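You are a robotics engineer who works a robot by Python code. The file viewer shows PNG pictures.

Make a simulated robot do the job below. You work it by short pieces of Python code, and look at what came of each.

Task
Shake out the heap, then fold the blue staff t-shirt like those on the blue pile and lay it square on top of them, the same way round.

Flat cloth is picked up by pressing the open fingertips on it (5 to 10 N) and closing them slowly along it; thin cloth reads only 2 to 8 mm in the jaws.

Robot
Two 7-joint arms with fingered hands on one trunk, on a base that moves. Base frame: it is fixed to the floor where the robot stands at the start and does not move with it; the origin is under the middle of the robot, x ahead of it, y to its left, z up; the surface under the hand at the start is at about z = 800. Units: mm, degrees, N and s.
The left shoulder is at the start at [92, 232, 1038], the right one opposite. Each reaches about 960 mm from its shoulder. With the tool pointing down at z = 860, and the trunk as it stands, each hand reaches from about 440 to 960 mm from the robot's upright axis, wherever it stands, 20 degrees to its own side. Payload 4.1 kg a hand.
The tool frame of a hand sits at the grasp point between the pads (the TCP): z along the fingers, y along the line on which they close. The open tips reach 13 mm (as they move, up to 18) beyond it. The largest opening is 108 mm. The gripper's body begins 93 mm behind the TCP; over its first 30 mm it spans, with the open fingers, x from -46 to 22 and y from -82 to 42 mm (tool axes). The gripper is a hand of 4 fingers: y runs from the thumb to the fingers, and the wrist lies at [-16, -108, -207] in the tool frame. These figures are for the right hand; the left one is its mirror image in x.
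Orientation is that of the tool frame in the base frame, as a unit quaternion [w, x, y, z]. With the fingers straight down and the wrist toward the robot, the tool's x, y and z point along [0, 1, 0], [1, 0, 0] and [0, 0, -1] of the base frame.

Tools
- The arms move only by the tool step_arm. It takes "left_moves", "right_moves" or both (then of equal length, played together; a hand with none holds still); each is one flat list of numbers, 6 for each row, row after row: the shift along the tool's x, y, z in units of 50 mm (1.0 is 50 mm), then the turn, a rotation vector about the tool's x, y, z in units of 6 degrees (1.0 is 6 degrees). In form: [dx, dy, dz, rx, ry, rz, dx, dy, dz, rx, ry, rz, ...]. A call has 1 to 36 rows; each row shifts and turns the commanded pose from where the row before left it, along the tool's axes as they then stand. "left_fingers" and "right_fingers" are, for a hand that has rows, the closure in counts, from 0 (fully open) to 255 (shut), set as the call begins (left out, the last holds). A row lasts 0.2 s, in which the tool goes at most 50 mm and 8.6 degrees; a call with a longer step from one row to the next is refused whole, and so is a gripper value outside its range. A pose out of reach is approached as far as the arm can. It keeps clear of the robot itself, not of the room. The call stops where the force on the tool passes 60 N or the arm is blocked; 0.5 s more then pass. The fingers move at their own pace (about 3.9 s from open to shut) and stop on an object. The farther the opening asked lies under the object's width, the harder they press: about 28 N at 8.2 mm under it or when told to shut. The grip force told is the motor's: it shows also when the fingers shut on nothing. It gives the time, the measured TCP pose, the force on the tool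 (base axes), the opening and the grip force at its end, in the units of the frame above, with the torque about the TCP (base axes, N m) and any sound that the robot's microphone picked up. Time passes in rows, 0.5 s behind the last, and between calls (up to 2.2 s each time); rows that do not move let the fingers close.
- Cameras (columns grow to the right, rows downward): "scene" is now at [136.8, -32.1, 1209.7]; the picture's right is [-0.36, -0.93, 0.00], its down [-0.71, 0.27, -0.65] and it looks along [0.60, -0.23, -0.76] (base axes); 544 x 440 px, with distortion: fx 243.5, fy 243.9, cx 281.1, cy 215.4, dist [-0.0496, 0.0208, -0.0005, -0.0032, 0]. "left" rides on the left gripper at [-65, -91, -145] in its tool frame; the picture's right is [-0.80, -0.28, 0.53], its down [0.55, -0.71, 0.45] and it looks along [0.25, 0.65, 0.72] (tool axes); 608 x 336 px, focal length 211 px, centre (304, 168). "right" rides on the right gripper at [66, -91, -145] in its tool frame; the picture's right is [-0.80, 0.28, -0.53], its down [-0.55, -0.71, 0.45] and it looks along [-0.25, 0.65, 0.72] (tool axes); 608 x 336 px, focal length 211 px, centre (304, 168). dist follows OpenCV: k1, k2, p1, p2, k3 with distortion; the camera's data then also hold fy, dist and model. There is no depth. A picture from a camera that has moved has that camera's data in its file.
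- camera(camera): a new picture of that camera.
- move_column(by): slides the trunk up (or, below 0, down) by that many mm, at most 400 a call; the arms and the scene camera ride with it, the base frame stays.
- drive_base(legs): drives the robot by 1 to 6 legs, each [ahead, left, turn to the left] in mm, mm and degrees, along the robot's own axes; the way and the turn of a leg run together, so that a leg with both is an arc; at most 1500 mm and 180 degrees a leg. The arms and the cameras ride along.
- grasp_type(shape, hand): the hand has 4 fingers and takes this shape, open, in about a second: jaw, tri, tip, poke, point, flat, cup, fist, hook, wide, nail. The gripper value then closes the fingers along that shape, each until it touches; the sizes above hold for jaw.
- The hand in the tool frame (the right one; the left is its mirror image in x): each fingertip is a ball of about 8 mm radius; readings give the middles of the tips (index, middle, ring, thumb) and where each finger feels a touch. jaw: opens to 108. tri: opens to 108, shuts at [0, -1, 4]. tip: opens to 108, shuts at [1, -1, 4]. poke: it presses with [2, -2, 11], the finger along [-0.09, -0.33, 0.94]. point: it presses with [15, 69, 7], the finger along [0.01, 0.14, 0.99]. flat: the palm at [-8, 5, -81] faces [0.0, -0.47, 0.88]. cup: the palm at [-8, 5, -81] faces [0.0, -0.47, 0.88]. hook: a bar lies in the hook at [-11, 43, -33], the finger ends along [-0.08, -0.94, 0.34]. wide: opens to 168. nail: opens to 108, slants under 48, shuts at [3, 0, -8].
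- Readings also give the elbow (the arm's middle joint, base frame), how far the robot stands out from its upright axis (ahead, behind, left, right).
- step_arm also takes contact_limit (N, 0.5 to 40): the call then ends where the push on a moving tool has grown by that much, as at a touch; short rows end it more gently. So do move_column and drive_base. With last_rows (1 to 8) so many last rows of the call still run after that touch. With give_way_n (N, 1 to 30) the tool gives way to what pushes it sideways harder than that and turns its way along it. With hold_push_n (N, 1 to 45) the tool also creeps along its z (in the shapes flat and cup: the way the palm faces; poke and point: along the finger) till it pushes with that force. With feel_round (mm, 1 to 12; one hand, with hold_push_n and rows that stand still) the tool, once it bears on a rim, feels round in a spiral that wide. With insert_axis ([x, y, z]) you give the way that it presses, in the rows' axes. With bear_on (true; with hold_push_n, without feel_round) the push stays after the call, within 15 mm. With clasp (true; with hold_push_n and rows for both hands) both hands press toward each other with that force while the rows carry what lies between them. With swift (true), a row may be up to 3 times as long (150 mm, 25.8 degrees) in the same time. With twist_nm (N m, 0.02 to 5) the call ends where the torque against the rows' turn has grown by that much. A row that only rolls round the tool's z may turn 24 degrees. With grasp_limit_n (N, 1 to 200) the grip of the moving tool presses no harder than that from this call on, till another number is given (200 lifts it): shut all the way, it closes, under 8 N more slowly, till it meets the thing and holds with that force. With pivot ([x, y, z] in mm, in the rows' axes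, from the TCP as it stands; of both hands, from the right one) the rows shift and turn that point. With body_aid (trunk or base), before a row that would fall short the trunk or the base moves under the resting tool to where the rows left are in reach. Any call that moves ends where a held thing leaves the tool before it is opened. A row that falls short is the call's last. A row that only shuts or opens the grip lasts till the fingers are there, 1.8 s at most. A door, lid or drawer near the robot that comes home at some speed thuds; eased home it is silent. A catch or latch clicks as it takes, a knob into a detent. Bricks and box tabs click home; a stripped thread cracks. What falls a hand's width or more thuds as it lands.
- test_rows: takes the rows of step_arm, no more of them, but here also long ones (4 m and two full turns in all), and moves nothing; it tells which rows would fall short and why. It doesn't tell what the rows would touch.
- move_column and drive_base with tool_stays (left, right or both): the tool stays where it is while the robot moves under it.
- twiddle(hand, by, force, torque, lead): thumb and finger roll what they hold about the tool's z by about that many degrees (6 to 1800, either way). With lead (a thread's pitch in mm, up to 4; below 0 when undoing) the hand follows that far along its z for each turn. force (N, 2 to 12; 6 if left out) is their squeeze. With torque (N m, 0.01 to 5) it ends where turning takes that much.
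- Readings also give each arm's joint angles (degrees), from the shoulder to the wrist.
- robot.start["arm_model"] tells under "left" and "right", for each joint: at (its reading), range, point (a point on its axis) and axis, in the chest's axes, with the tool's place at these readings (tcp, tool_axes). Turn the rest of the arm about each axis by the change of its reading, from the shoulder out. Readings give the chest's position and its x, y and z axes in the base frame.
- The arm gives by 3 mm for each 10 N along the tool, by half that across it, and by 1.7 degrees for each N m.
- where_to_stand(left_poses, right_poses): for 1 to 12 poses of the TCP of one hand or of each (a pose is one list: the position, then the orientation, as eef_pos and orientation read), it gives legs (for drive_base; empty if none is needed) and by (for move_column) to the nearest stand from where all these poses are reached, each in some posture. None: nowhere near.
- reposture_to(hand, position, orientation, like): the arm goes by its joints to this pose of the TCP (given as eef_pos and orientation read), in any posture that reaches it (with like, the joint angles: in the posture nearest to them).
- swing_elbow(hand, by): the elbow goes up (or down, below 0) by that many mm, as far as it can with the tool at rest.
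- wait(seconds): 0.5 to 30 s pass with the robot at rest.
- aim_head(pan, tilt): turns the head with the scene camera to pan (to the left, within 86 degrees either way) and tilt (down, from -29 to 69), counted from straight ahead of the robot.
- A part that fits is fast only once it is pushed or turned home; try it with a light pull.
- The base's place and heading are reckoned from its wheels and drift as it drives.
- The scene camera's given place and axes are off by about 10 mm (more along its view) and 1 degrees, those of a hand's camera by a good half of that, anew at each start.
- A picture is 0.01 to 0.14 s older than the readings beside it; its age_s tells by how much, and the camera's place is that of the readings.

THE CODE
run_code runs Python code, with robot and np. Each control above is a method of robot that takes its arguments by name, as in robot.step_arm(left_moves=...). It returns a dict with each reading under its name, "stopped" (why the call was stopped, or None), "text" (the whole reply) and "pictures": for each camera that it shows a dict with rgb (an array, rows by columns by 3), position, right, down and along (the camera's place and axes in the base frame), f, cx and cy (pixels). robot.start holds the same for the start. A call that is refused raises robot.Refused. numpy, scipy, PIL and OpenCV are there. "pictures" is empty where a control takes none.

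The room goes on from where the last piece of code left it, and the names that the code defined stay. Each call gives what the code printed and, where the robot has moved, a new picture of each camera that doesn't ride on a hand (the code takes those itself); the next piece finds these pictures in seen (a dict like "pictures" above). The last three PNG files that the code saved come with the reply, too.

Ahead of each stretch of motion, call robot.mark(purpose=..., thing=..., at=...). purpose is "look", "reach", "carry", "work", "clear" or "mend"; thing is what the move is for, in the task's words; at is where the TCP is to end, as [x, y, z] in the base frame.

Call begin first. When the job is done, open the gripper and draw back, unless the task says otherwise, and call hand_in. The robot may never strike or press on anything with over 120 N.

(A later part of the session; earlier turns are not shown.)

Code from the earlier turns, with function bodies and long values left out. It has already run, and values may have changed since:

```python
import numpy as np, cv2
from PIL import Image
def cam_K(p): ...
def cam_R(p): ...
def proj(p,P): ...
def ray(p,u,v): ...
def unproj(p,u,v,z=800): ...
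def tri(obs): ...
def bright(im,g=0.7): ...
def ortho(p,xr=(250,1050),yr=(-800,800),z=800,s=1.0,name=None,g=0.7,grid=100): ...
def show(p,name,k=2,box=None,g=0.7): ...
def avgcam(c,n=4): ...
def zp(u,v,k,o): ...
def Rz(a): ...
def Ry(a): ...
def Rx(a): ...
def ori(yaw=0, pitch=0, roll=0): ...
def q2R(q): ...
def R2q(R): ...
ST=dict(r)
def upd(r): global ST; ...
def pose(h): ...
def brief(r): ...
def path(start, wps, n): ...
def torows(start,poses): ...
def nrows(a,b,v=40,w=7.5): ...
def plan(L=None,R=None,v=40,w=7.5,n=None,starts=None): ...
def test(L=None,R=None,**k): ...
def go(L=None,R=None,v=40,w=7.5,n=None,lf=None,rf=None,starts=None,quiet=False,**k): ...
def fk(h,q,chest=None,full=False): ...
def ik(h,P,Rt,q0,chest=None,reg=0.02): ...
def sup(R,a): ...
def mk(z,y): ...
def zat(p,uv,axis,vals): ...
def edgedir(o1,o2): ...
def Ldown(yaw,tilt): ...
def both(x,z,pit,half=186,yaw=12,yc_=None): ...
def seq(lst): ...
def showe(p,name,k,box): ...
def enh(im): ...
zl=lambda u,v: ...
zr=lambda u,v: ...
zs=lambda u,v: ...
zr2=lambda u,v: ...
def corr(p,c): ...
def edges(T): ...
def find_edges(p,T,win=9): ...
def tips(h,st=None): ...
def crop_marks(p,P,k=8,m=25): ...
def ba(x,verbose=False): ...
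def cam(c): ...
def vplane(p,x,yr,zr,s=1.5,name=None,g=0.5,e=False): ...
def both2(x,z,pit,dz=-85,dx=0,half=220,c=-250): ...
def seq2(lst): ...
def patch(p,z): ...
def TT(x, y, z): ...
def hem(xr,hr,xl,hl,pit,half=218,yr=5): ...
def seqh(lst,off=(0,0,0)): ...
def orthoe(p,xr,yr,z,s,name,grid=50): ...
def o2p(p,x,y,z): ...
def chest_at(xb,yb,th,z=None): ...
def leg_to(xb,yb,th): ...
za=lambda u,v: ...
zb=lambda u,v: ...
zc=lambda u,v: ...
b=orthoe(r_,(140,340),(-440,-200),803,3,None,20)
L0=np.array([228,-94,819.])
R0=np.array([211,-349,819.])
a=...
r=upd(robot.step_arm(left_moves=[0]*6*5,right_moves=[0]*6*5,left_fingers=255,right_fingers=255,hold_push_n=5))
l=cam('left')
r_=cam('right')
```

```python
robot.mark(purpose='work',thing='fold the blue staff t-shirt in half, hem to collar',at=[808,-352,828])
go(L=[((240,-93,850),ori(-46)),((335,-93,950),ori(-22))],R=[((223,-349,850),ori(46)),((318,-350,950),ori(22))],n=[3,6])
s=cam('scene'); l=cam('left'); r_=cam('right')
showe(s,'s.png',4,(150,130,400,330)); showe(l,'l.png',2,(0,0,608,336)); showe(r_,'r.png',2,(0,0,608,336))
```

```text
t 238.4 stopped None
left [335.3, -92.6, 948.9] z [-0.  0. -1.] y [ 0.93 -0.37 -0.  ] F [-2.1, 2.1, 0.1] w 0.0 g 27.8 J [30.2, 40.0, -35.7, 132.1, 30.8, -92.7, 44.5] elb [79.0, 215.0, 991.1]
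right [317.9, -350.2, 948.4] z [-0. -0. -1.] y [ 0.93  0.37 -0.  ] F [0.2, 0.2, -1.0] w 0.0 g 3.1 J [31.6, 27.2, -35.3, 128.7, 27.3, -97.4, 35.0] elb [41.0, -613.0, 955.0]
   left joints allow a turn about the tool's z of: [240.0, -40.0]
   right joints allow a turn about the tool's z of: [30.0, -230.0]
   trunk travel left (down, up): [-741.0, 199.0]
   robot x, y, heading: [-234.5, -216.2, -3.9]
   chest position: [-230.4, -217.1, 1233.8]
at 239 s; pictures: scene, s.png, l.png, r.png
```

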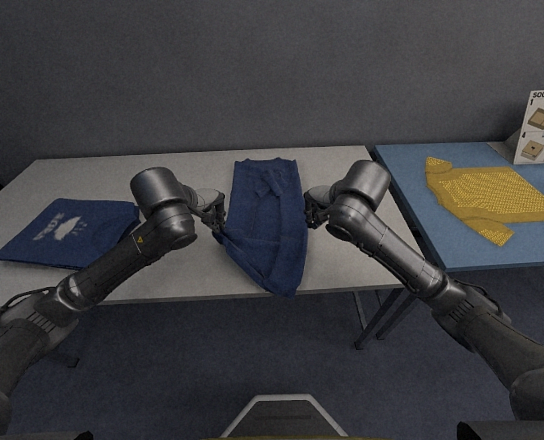

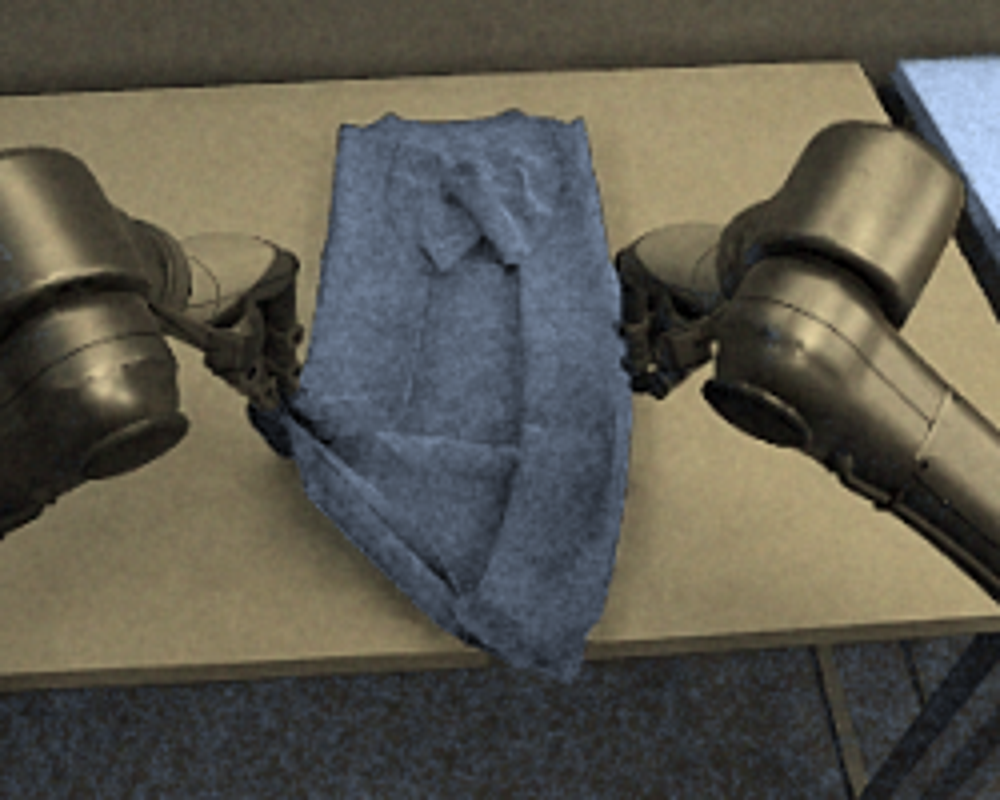

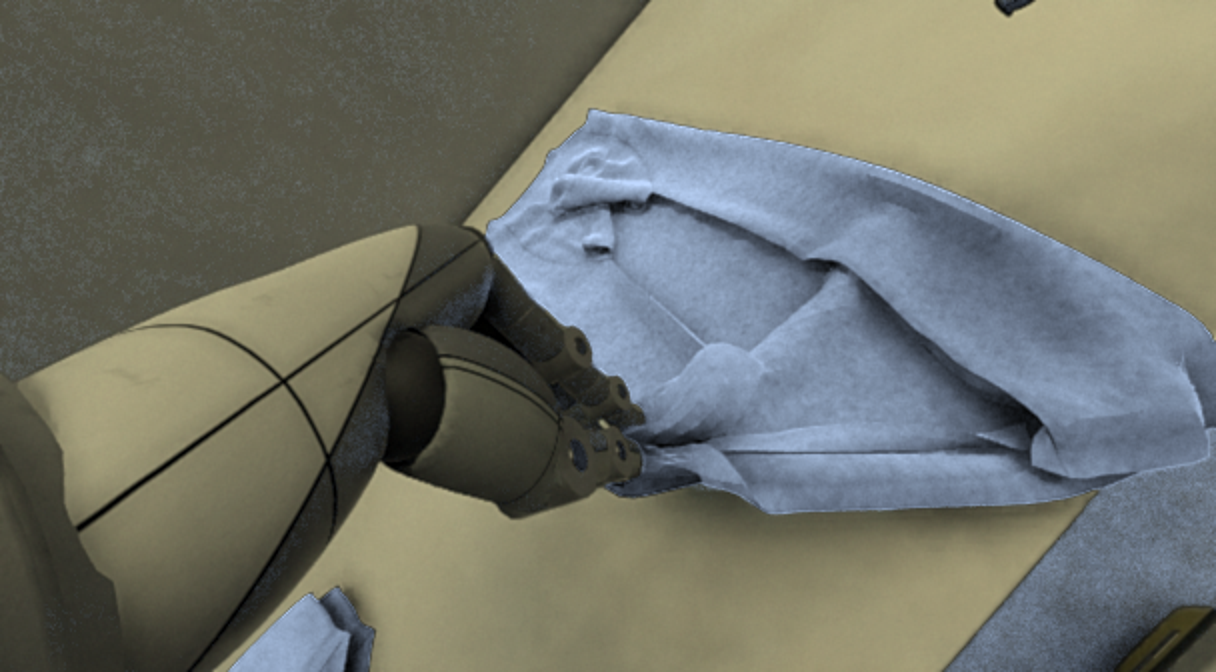

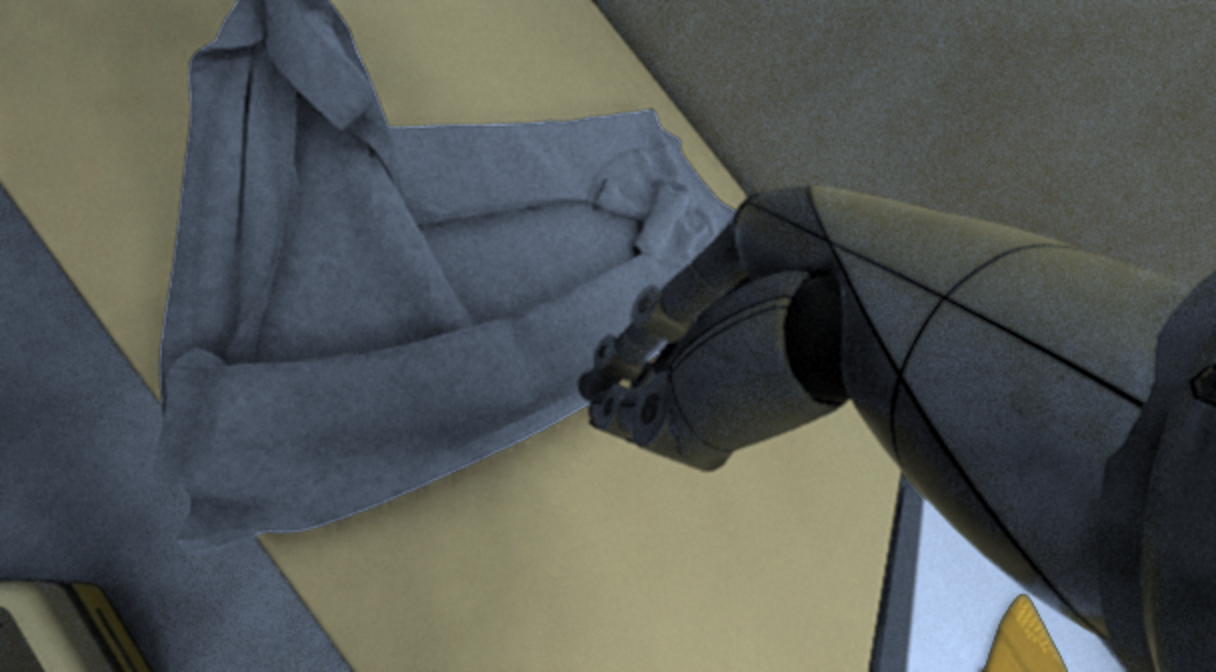

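```python
s=avgcam('scene',3); l=avgcam('left',3); r_=avgcam('right',3)
orthoe(s,(100,1000),(-500,50),803,1.2,'s.png',50)
a=orthoe(l,(140,500),(-420,-120),805,2.4,None,20); b=orthoe(r_,(140,500),(-420,-120),805,2.4,None,20)
Image.fromarray(np.hstack([a,b])).save('o.png')
showe(r_,'r.png',5,(60,140,300,300))
print(ST['text'])
```

```text
time: 238.4
left_eef_pos: [335.3, -92.6, 948.9]
left_orientation: [-0.001, 0.829, 0.559, 0.0]
left_wrist_force: [-2.1, 2.1, 0.1]
left_torque: [-0.42, -0.09, -0.09]
left_gripper_width: 0.0
left_finger_force: 27.8
left_shape: jaw
left_fingertips: [[-8.7, 3.1, 5.4], [7.3, 0.0, 3.7], [26.8, -0.1, -0.7], [-1.3, -9.0, 4.2]]
left_joint angles: [30.2, 40.0, -35.7, 132.1, 30.8, -92.7, 44.5]
left_elbow: [79.0, 215.0, 991.1]
right_eef_pos: [317.9, -350.2, 948.4]
right_orientation: [0.0, 0.559, 0.829, -0.001]
right_wrist_force: [0.2, 0.2, -1.0]
right_torque: [0.09, 0.17, 0.16]
right_gripper_width: 0.0
right_finger_force: 3.1
right_shape: jaw
right_fingertips: [[9.3, 6.2, 4.2], [-10.9, -1.0, 1.1], [-27.3, 4.3, 0.7], [1.4, -3.0, 1.8]]
right_joint angles: [31.6, 27.2, -35.3, 128.7, 27.3, -97.4, 35.0]
right_elbow: [41.0, -613.0, 955.0]
left joints allow a turn about the tool's z of: [240.0, -40.0]
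right joints allow a turn about the tool's z of: [30.0, -230.0]
trunk travel left (down, up): [-741.0, 199.0]
robot x, y, heading: [-234.5, -216.2, -3.9]
stands out: [620.0, 290.0, 530.0, 460.0]
chest position: [-230.4, -217.1, 1233.8]
chest axes: [[0.9977, -0.0681, -0.0038], [0.0681, 0.9977, -0.0004], [0.0039, 0.0001, 1.0]]
head pan, tilt: [0.1, 46.1]
at 239 s; pictures: s.png, o.png, r.png
```

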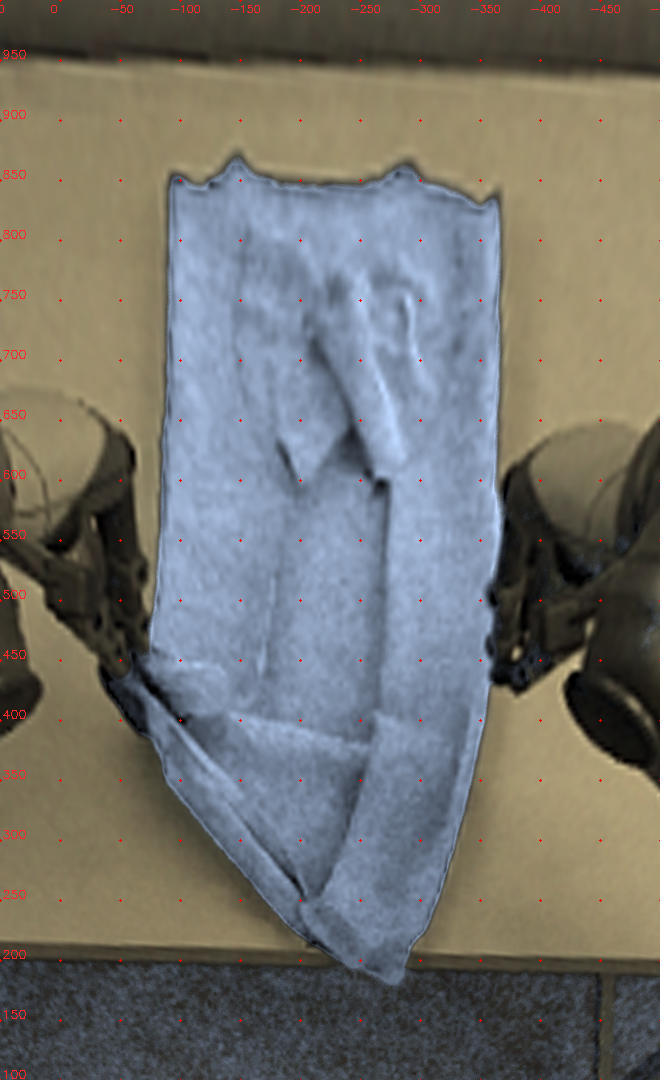

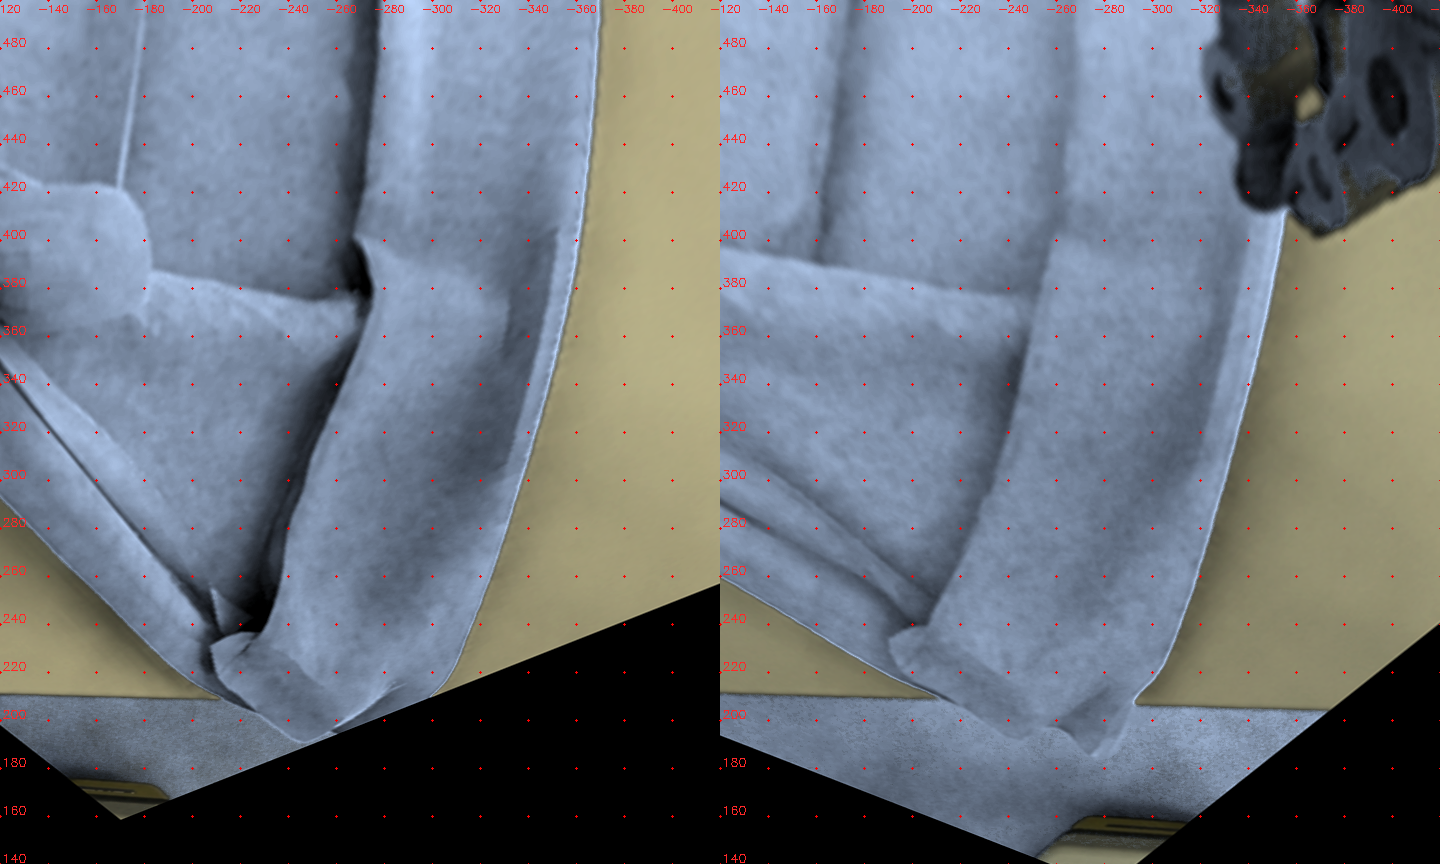

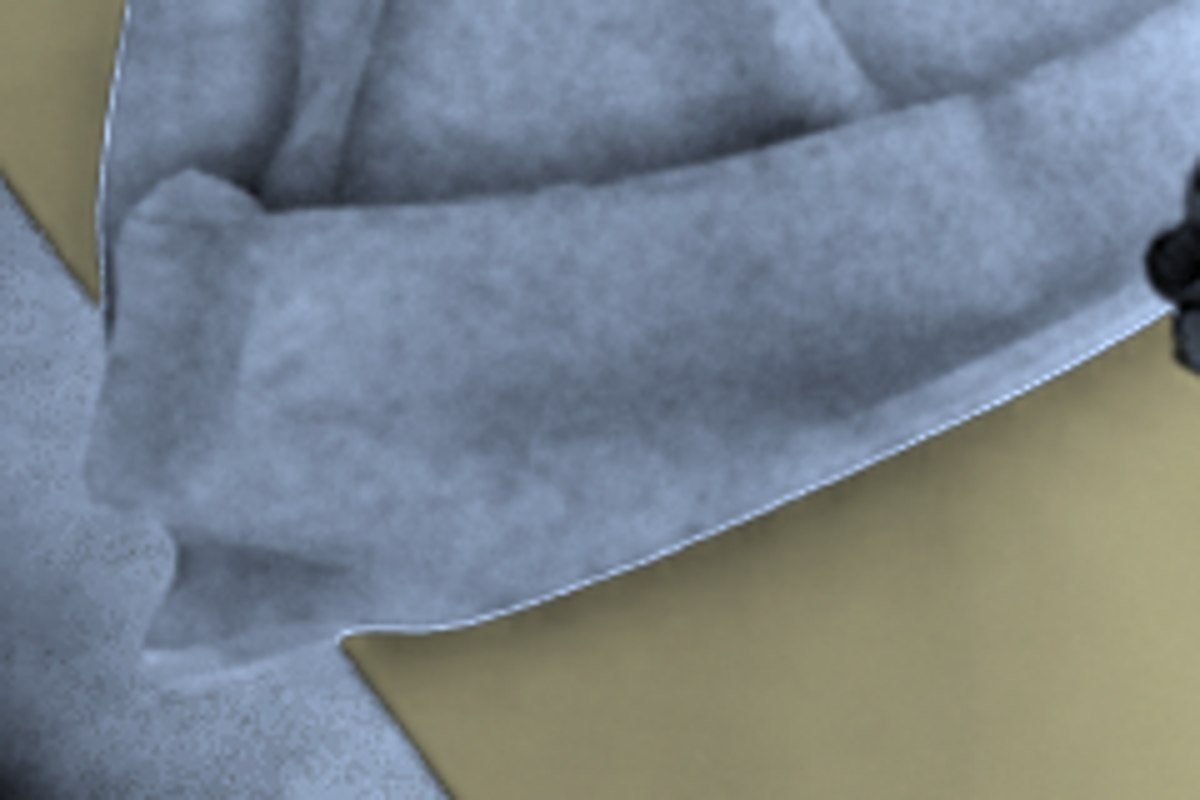

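```python
robot.mark(purpose='mend',thing='right hem corner of the blue staff t-shirt',at=[225,-293,815])
W=[((262,-325,900),ori(45)),((225,-295,845),ori(66)),((225,-293,820),ori(66))]
print(robot.test_rows(**plan(R=W,n=[4,4,3]))['text'])
go(R=W,n=[4,4,3],rf=135)
print(ST['right_fingertips'])
r_=cam('right'); l=cam('left')
showe(r_,'r.png',3,(130,100,410,336)); showe(l,'l.png',3,(380,60,608,300))
```

```text
every row is in reach
right fingertips at the last pose, as now bent (base frame): [[217.0, -283.0, 815.0], [234.0, -298.0, 819.0], [251.0, -300.0, 819.0], [222.0, -295.0, 819.0]]
t 241.4 stopped None
left [334.9, -92.5, 949.1] z [ 0.  0. -1.] y [ 0.93 -0.37  0.  ] F [-2.5, 2.0, 0.0] w 0.0 g 27.7 J [30.2, 40.0, -35.7, 132.0, 30.7, -92.6, 44.4] elb [79.0, 215.0, 991.1]
right [224.6, -292.9, 820.2] z [-0. -0. -1.] y [ 0.41  0.91 -0.  ] F [-0.4, -0.3, 1.0] w 51.4 g 0.1 J [22.1, 32.1, -46.8, 126.5, 42.0, -74.3, -1.7] elb [-24.0, -645.0, 933.0]
   right joints allow a turn about the tool's z of: [110.0, -270.0]
   trunk travel left (down, up): [-741.0, 199.0]
   robot x, y, heading: [-234.5, -216.2, -3.9]
   chest position: [-231.1, -217.2, 1234.2]
[[9.0, 33.3, 5.1], [-10.4, 33.1, 5.6], [-27.3, 34.0, -0.1], [-2.5, -34.1, 2.0]]
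at 242 s; pictures: scene, r.png, l.png
```

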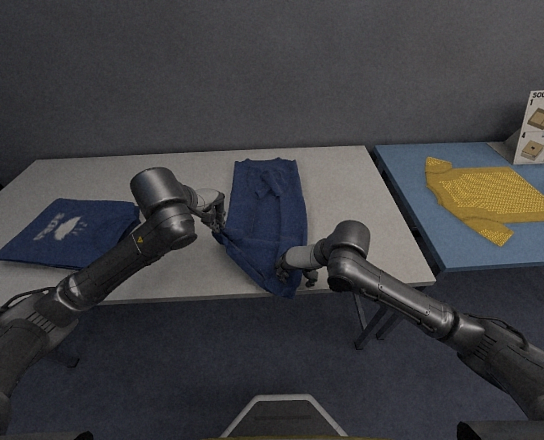

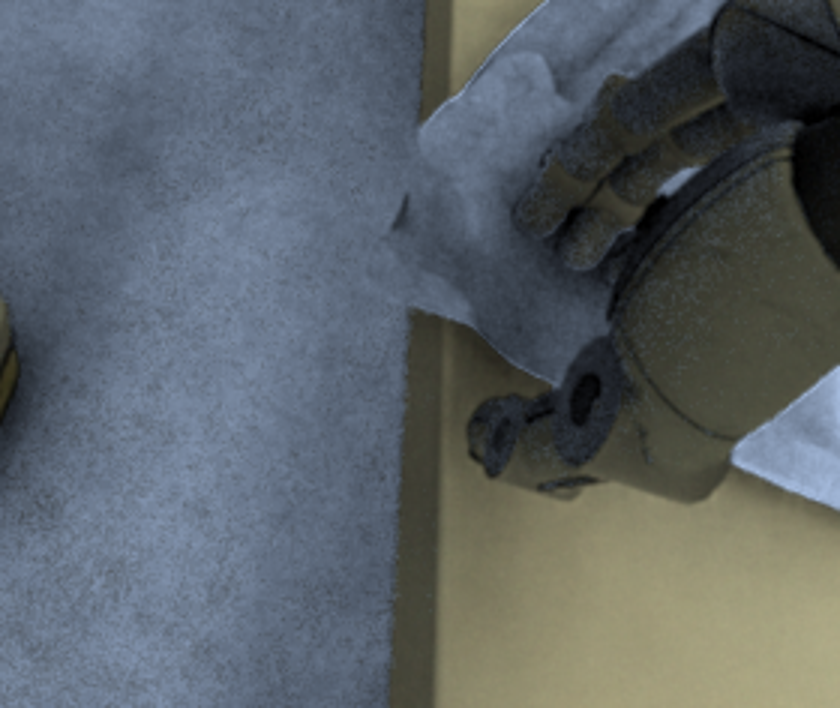

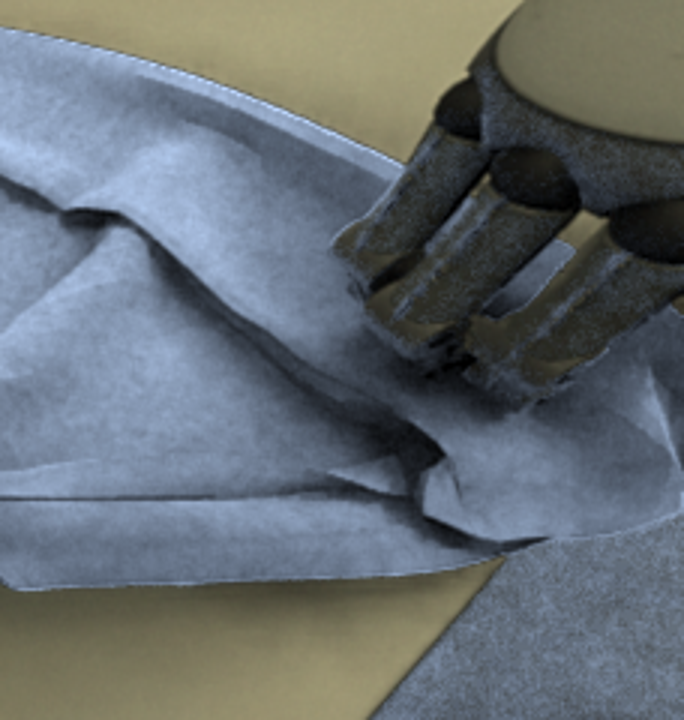

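```python
r=upd(robot.step_arm(right_moves=[0]*6*5,right_fingers=255,hold_push_n=6)); brief(r)
print(ST['right_fingertips'], r.get('right_touch'))
r_=cam('right'); l=cam('left')
showe(r_,'r.png',4,(200,130,410,300)); showe(l,'l.png',3,(380,60,608,300))
```

```text
t 245.0 stopped None
left [334.6, -92.6, 949.3] z [ 0.  0. -1.] y [ 0.93 -0.37  0.  ] F [-2.6, 1.9, 0.0] w 0.0 g 28.3 J [30.2, 40.0, -35.8, 132.0, 30.7, -92.6, 44.4] elb [79.0, 215.0, 991.1]
right [225.2, -293.2, 815.8] z [-0. -0. -1.] y [ 0.41  0.91 -0.  ] F [0.7, -1.5, 7.0] w 0.0 g 28.2 J [21.8, 32.0, -47.0, 125.8, 41.8, -73.6, -2.2] elb [-26.0, -644.0, 933.0]
   left_mean force: [-2.58, 1.87, 0.01]
   right_mean force: [0.54, -0.44, 4.63]
   right joints allow a turn about the tool's z of: [100.0, -270.0]
   trunk travel left (down, up): [-741.0, 199.0]
   robot x, y, heading: [-234.5, -216.3, -3.9]
   chest position: [-231.7, -217.3, 1234.2]
[[8.8, 1.0, 3.7], [-9.1, -5.7, 1.5], [-27.0, 0.4, 0.8], [1.8, -4.1, 3.3]] None
at 245 s; pictures: scene, r.png, l.png
```

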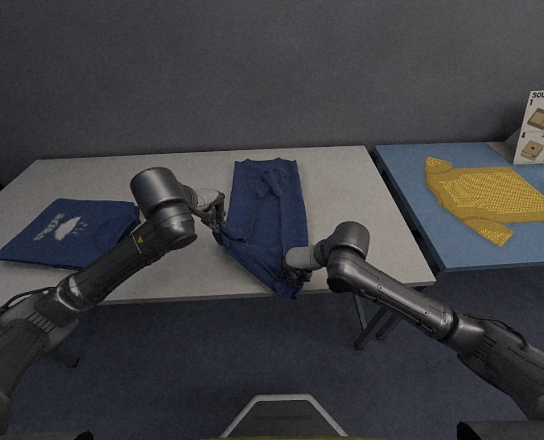

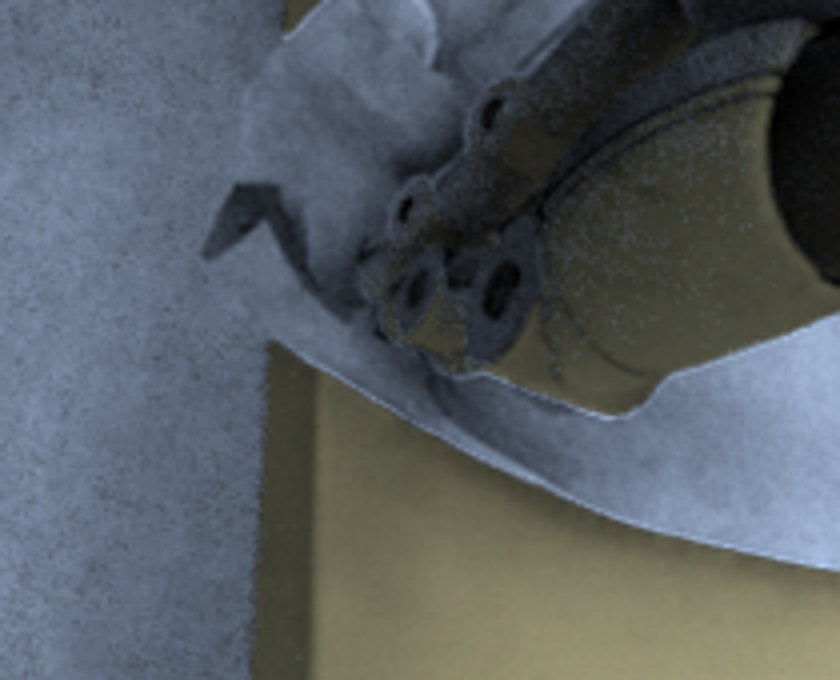

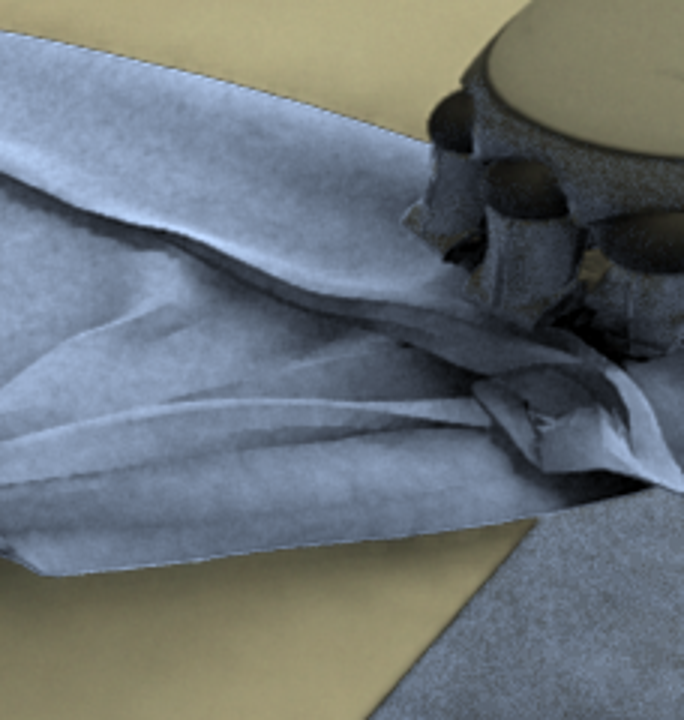

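```python
go(R=[((232,-300,848),ori(62))],n=[4])
print(ST['right_fingertips'])
r_=cam('right'); l=cam('left')
showe(r_,'r.png',4,(200,130,410,300)); showe(l,'l.png',3,(380,60,608,300))
```

```text
t 246.3 stopped None
left [334.8, -92.5, 949.2] z [ 0.  0. -1.] y [ 0.93 -0.37  0.  ] F [-2.0, 1.9, 0.3] w 0.0 g 27.7 J [30.2, 40.1, -35.7, 132.1, 30.7, -92.6, 44.4] elb [79.0, 215.0, 991.1]
right [231.9, -299.7, 845.6] z [ 0.  0. -1.] y [0.46 0.89 0.  ] F [1.2, 1.4, -0.1] w 0.0 g 22.5 J [23.0, 32.6, -44.7, 128.9, 41.8, -76.6, 2.4] elb [-18.0, -648.0, 939.0]
   right joints allow a turn about the tool's z of: [100.0, -270.0]
   trunk travel left (down, up): [-741.0, 199.0]
   robot x, y, heading: [-234.5, -216.2, -3.9]
   chest position: [-231.1, -217.2, 1234.2]
[[9.8, 3.3, 5.1], [-10.2, -4.8, 0.9], [-26.7, 0.6, 0.0], [1.6, -2.5, 3.1]]
at 247 s; pictures: scene, r.png, l.png
```

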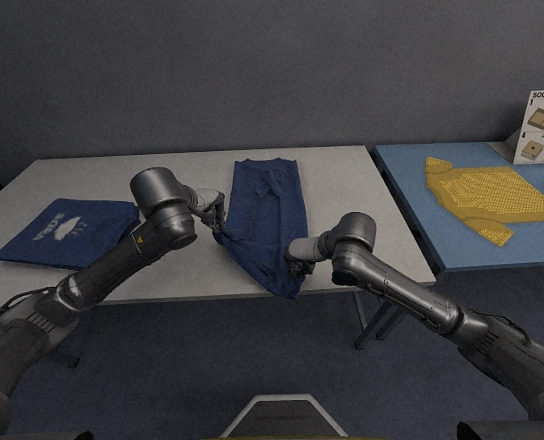

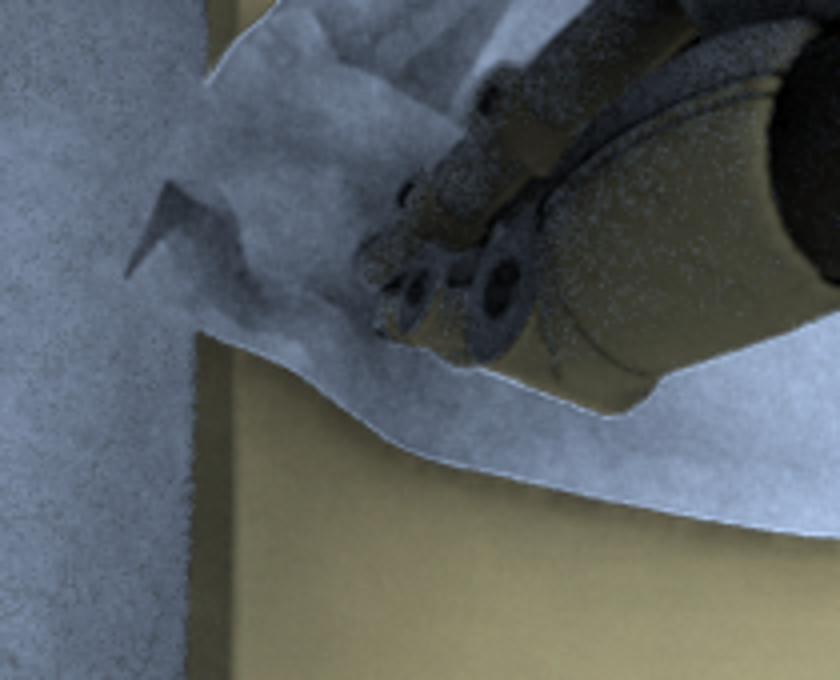

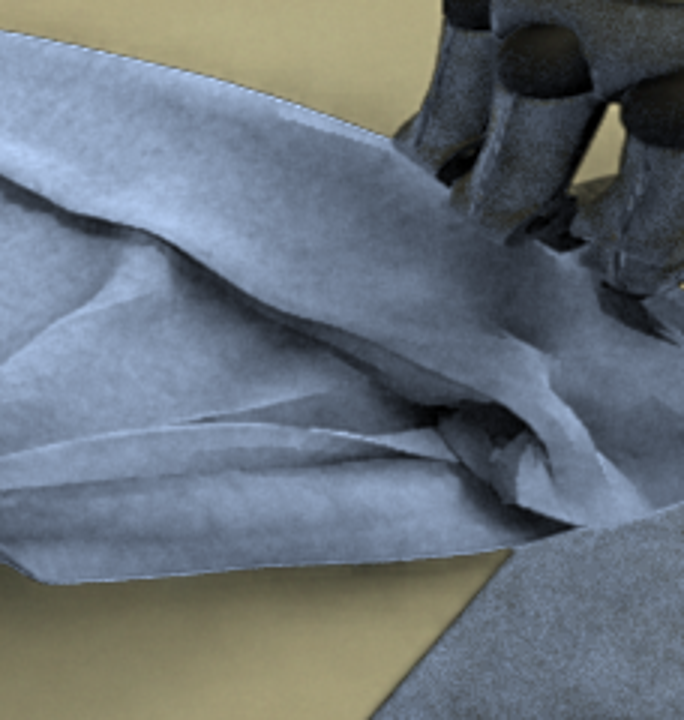

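```python
import linecache
print(go.__code__.co_filename)
ks=[k for k in linecache.cache if not k.endswith('.py') or 'piece' in k or 'cell' in k]
print(len(ks),ks[:5],ks[-3:])
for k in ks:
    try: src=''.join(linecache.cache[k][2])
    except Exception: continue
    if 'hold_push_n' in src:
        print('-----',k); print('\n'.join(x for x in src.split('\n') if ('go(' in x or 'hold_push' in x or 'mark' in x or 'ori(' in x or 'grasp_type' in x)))
```

```text
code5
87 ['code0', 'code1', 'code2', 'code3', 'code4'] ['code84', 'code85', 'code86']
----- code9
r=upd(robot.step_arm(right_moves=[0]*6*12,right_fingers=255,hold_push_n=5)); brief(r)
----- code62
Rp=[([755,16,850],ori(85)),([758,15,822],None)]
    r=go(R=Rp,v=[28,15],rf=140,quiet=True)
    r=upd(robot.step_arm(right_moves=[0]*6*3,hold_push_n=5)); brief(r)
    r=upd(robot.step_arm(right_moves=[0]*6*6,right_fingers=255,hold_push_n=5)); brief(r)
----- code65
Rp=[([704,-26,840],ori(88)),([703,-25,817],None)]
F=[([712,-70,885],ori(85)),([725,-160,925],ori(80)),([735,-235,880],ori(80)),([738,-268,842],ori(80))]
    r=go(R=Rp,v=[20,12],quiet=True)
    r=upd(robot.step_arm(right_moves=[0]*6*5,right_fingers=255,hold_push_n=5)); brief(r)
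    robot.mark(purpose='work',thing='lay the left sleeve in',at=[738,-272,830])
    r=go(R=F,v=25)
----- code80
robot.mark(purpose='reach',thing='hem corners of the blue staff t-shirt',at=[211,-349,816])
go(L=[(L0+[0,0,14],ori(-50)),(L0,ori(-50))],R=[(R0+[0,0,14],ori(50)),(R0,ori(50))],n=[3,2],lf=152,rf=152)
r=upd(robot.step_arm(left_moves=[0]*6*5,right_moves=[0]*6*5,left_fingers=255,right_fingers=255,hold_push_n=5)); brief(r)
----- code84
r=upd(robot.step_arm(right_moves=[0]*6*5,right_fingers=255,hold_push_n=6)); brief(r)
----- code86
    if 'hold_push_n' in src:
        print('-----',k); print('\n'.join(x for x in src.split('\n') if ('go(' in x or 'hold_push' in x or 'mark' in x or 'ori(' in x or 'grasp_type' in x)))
at 247 s; pictures: none, as the robot has not moved
```

```python
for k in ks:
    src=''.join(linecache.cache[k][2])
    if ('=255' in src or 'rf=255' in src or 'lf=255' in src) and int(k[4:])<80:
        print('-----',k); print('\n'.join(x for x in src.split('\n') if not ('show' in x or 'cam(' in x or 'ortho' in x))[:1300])
s=avgcam('scene',3); l=avgcam('left',3); r_=avgcam('right',3)
a=orthoe(l,(140,400),(-400,-160),805,3,None,20); b=orthoe(r_,(140,400),(-400,-160),805,3,None,20)
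Image.fromarray(np.hstack([a,b])).save('o.png')
orthoe(s,(100,1000),(-500,50),803,1.2,'s.png',50)
```

```text
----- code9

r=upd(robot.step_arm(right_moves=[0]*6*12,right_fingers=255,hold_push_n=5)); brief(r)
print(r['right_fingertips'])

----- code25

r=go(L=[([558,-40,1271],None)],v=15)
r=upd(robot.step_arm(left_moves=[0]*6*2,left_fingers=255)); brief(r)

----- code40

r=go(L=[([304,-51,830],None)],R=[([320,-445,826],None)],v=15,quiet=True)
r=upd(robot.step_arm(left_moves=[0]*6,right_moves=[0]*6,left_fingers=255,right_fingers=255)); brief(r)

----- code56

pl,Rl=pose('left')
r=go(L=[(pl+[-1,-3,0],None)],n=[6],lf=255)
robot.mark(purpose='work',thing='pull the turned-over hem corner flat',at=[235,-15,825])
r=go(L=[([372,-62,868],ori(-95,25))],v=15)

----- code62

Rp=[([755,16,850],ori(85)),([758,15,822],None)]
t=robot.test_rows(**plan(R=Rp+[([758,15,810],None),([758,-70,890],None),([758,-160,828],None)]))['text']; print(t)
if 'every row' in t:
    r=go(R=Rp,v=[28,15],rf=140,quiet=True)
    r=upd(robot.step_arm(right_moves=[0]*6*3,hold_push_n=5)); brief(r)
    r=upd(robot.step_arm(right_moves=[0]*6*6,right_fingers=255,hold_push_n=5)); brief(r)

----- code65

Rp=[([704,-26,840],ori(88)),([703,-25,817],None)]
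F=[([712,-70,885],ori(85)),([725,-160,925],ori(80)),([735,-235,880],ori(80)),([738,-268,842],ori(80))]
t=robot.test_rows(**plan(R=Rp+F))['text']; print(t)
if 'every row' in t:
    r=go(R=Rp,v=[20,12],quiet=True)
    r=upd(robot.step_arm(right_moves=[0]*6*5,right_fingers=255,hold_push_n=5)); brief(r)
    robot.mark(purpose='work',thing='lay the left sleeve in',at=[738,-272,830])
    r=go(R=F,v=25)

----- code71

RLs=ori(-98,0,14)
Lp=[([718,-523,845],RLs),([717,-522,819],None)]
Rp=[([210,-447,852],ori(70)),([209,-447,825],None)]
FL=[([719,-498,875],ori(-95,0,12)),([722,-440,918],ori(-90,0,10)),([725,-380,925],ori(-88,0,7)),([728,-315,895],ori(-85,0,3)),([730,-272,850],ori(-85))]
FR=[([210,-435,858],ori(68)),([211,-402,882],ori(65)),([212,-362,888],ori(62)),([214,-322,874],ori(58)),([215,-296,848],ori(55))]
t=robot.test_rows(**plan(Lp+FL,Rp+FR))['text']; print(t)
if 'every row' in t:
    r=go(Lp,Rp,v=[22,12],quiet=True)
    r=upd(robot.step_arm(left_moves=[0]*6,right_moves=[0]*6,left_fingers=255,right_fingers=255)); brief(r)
at 247 s; pictures: o.png, s.png
```

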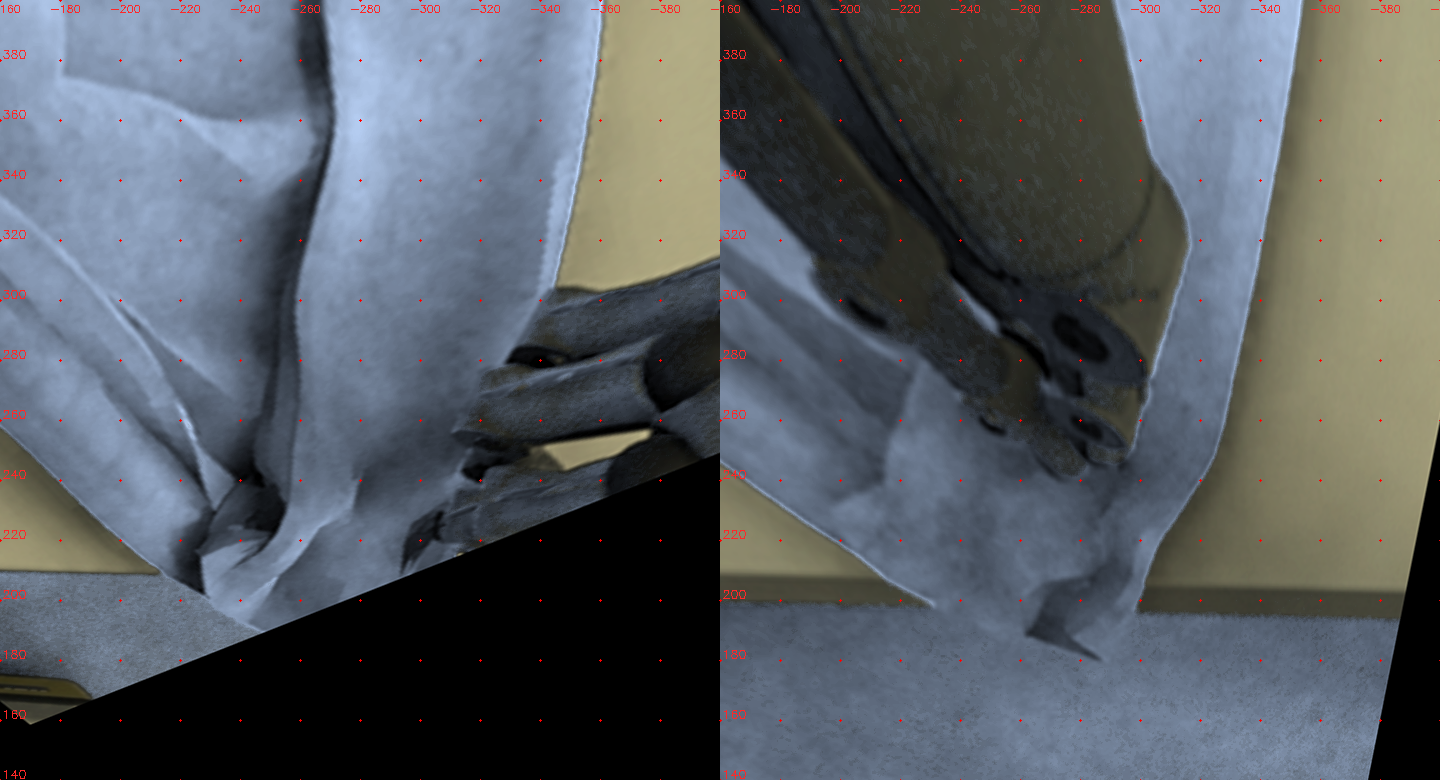

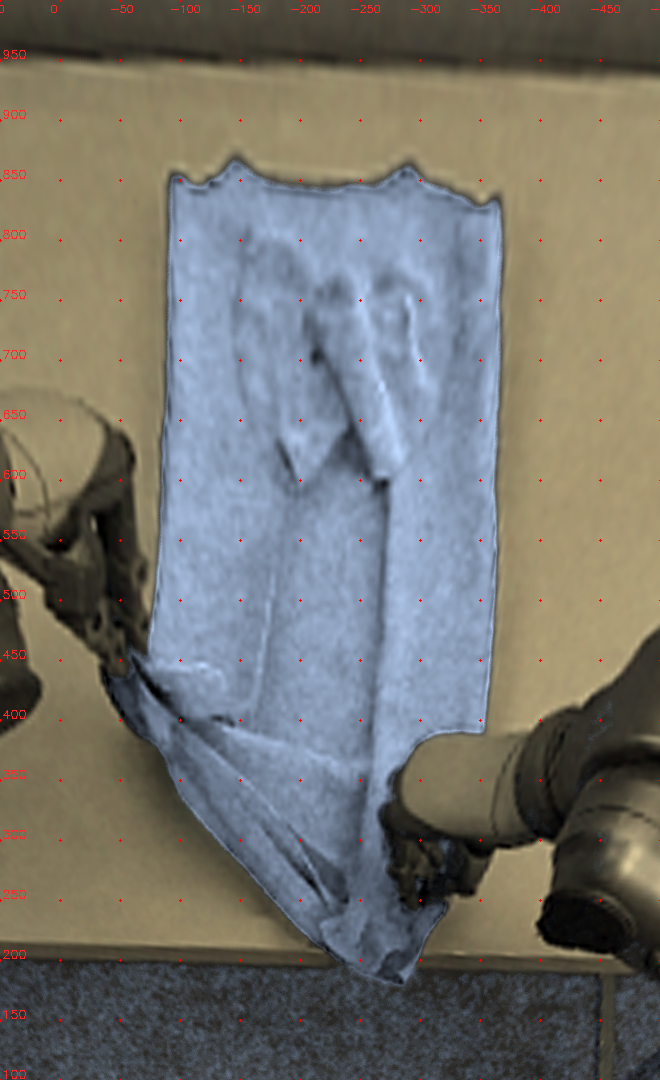

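```python
l=avgcam('left',6); r_=avgcam('right',6); s=avgcam('scene',6)
P,Rr=pose('right'); tips=np.array([P+Rr@np.array(t) for t in ST['right_fingertips']]); print(tips.round())
def marked(p,name,k,box,pts):
    im=enh(p['rgb'][box[1]:box[3],box[0]:box[2]]); im=np.array(Image.fromarray(im).resize((int(im.shape[1]*k),int(im.shape[0]*k)),Image.BICUBIC))
    for u,v in proj(p,np.array(pts)): cv2.circle(im,(int((u+.5-box[0])*k),int((v+.5-box[1])*k)),3,(255,0,0),-1)
    Image.fromarray(im).save(name)
marked(l,'l.png',8,(490,70,608,200),tips); marked(r_,'r.png',6,(210,140,380,280),tips); marked(s,'s.png',10,(250,225,340,305),tips)
```

```text
[[ 225. -292.  840.]
 [ 239. -309.  845.]
 [ 256. -312.  846.]
 [ 229. -301.  842.]]
at 247 s; pictures: l.png, r.png, s.png
```

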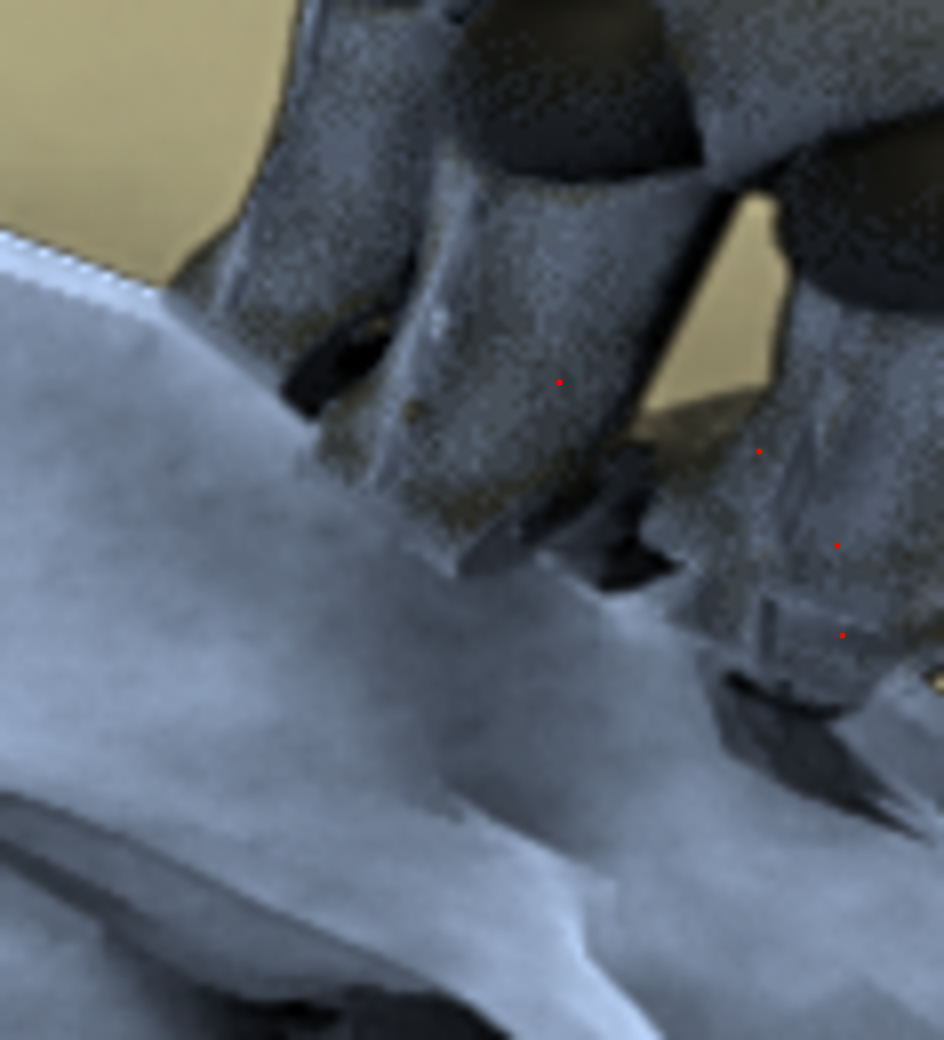

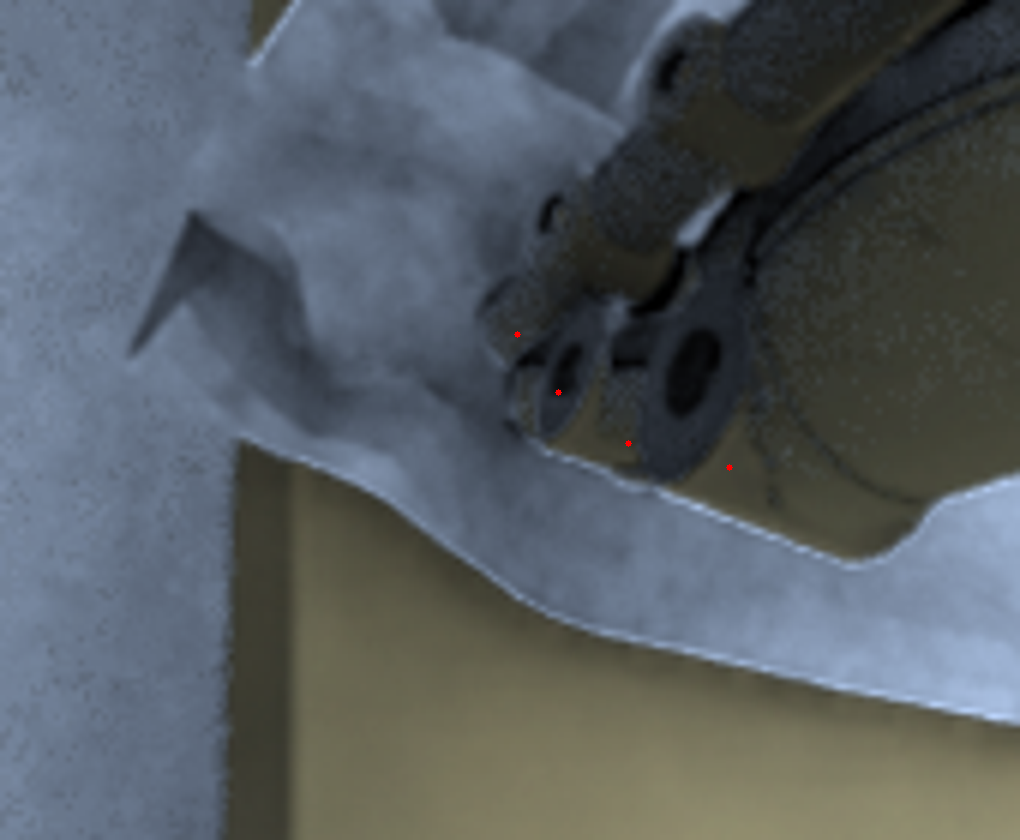

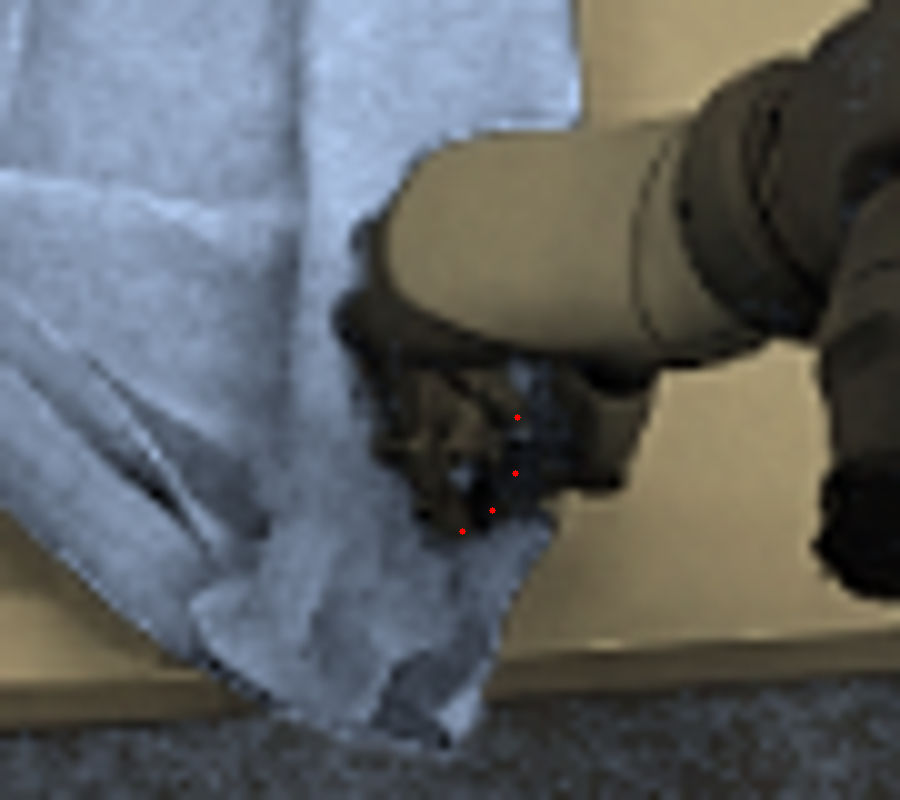

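```python
print(tri([(s,305.0,276.8),(r_,303,243)]))
print('corner',tri([(s,294.3,299.2),(r_,231.3,198.7)]))
print('loop',tri([(s,268.8,285.2),(l,560,200)]))
for z in (803,815,830):
    a=orthoe(r_,(150,330),(-360,-220),z,3,None,20); b=orthoe(s,(150,330),(-360,-220),z,3,None,20); c=orthoe(l,(150,330),(-360,-220),z,3,None,20)
    Image.fromarray(np.hstack([a,b,c])).save('o%d.png'%z)
```

```text
(array([ 248.9780256 , -324.47132997,  802.07623367]), [array([ 0.2, -1. ]), array([-2.9, -0.7])])
corner (array([ 181.68279712, -284.60967463,  799.81533711]), [array([0. , 0.1]), array([ 0.3, -0.1])])
loop (array([ 215.18372415, -226.06872442,  846.32696384]), [array([ 2.9, -3.4]), array([ 5. , 14.6])])
at 247 s; pictures: o803.png, o815.png, o830.png
```

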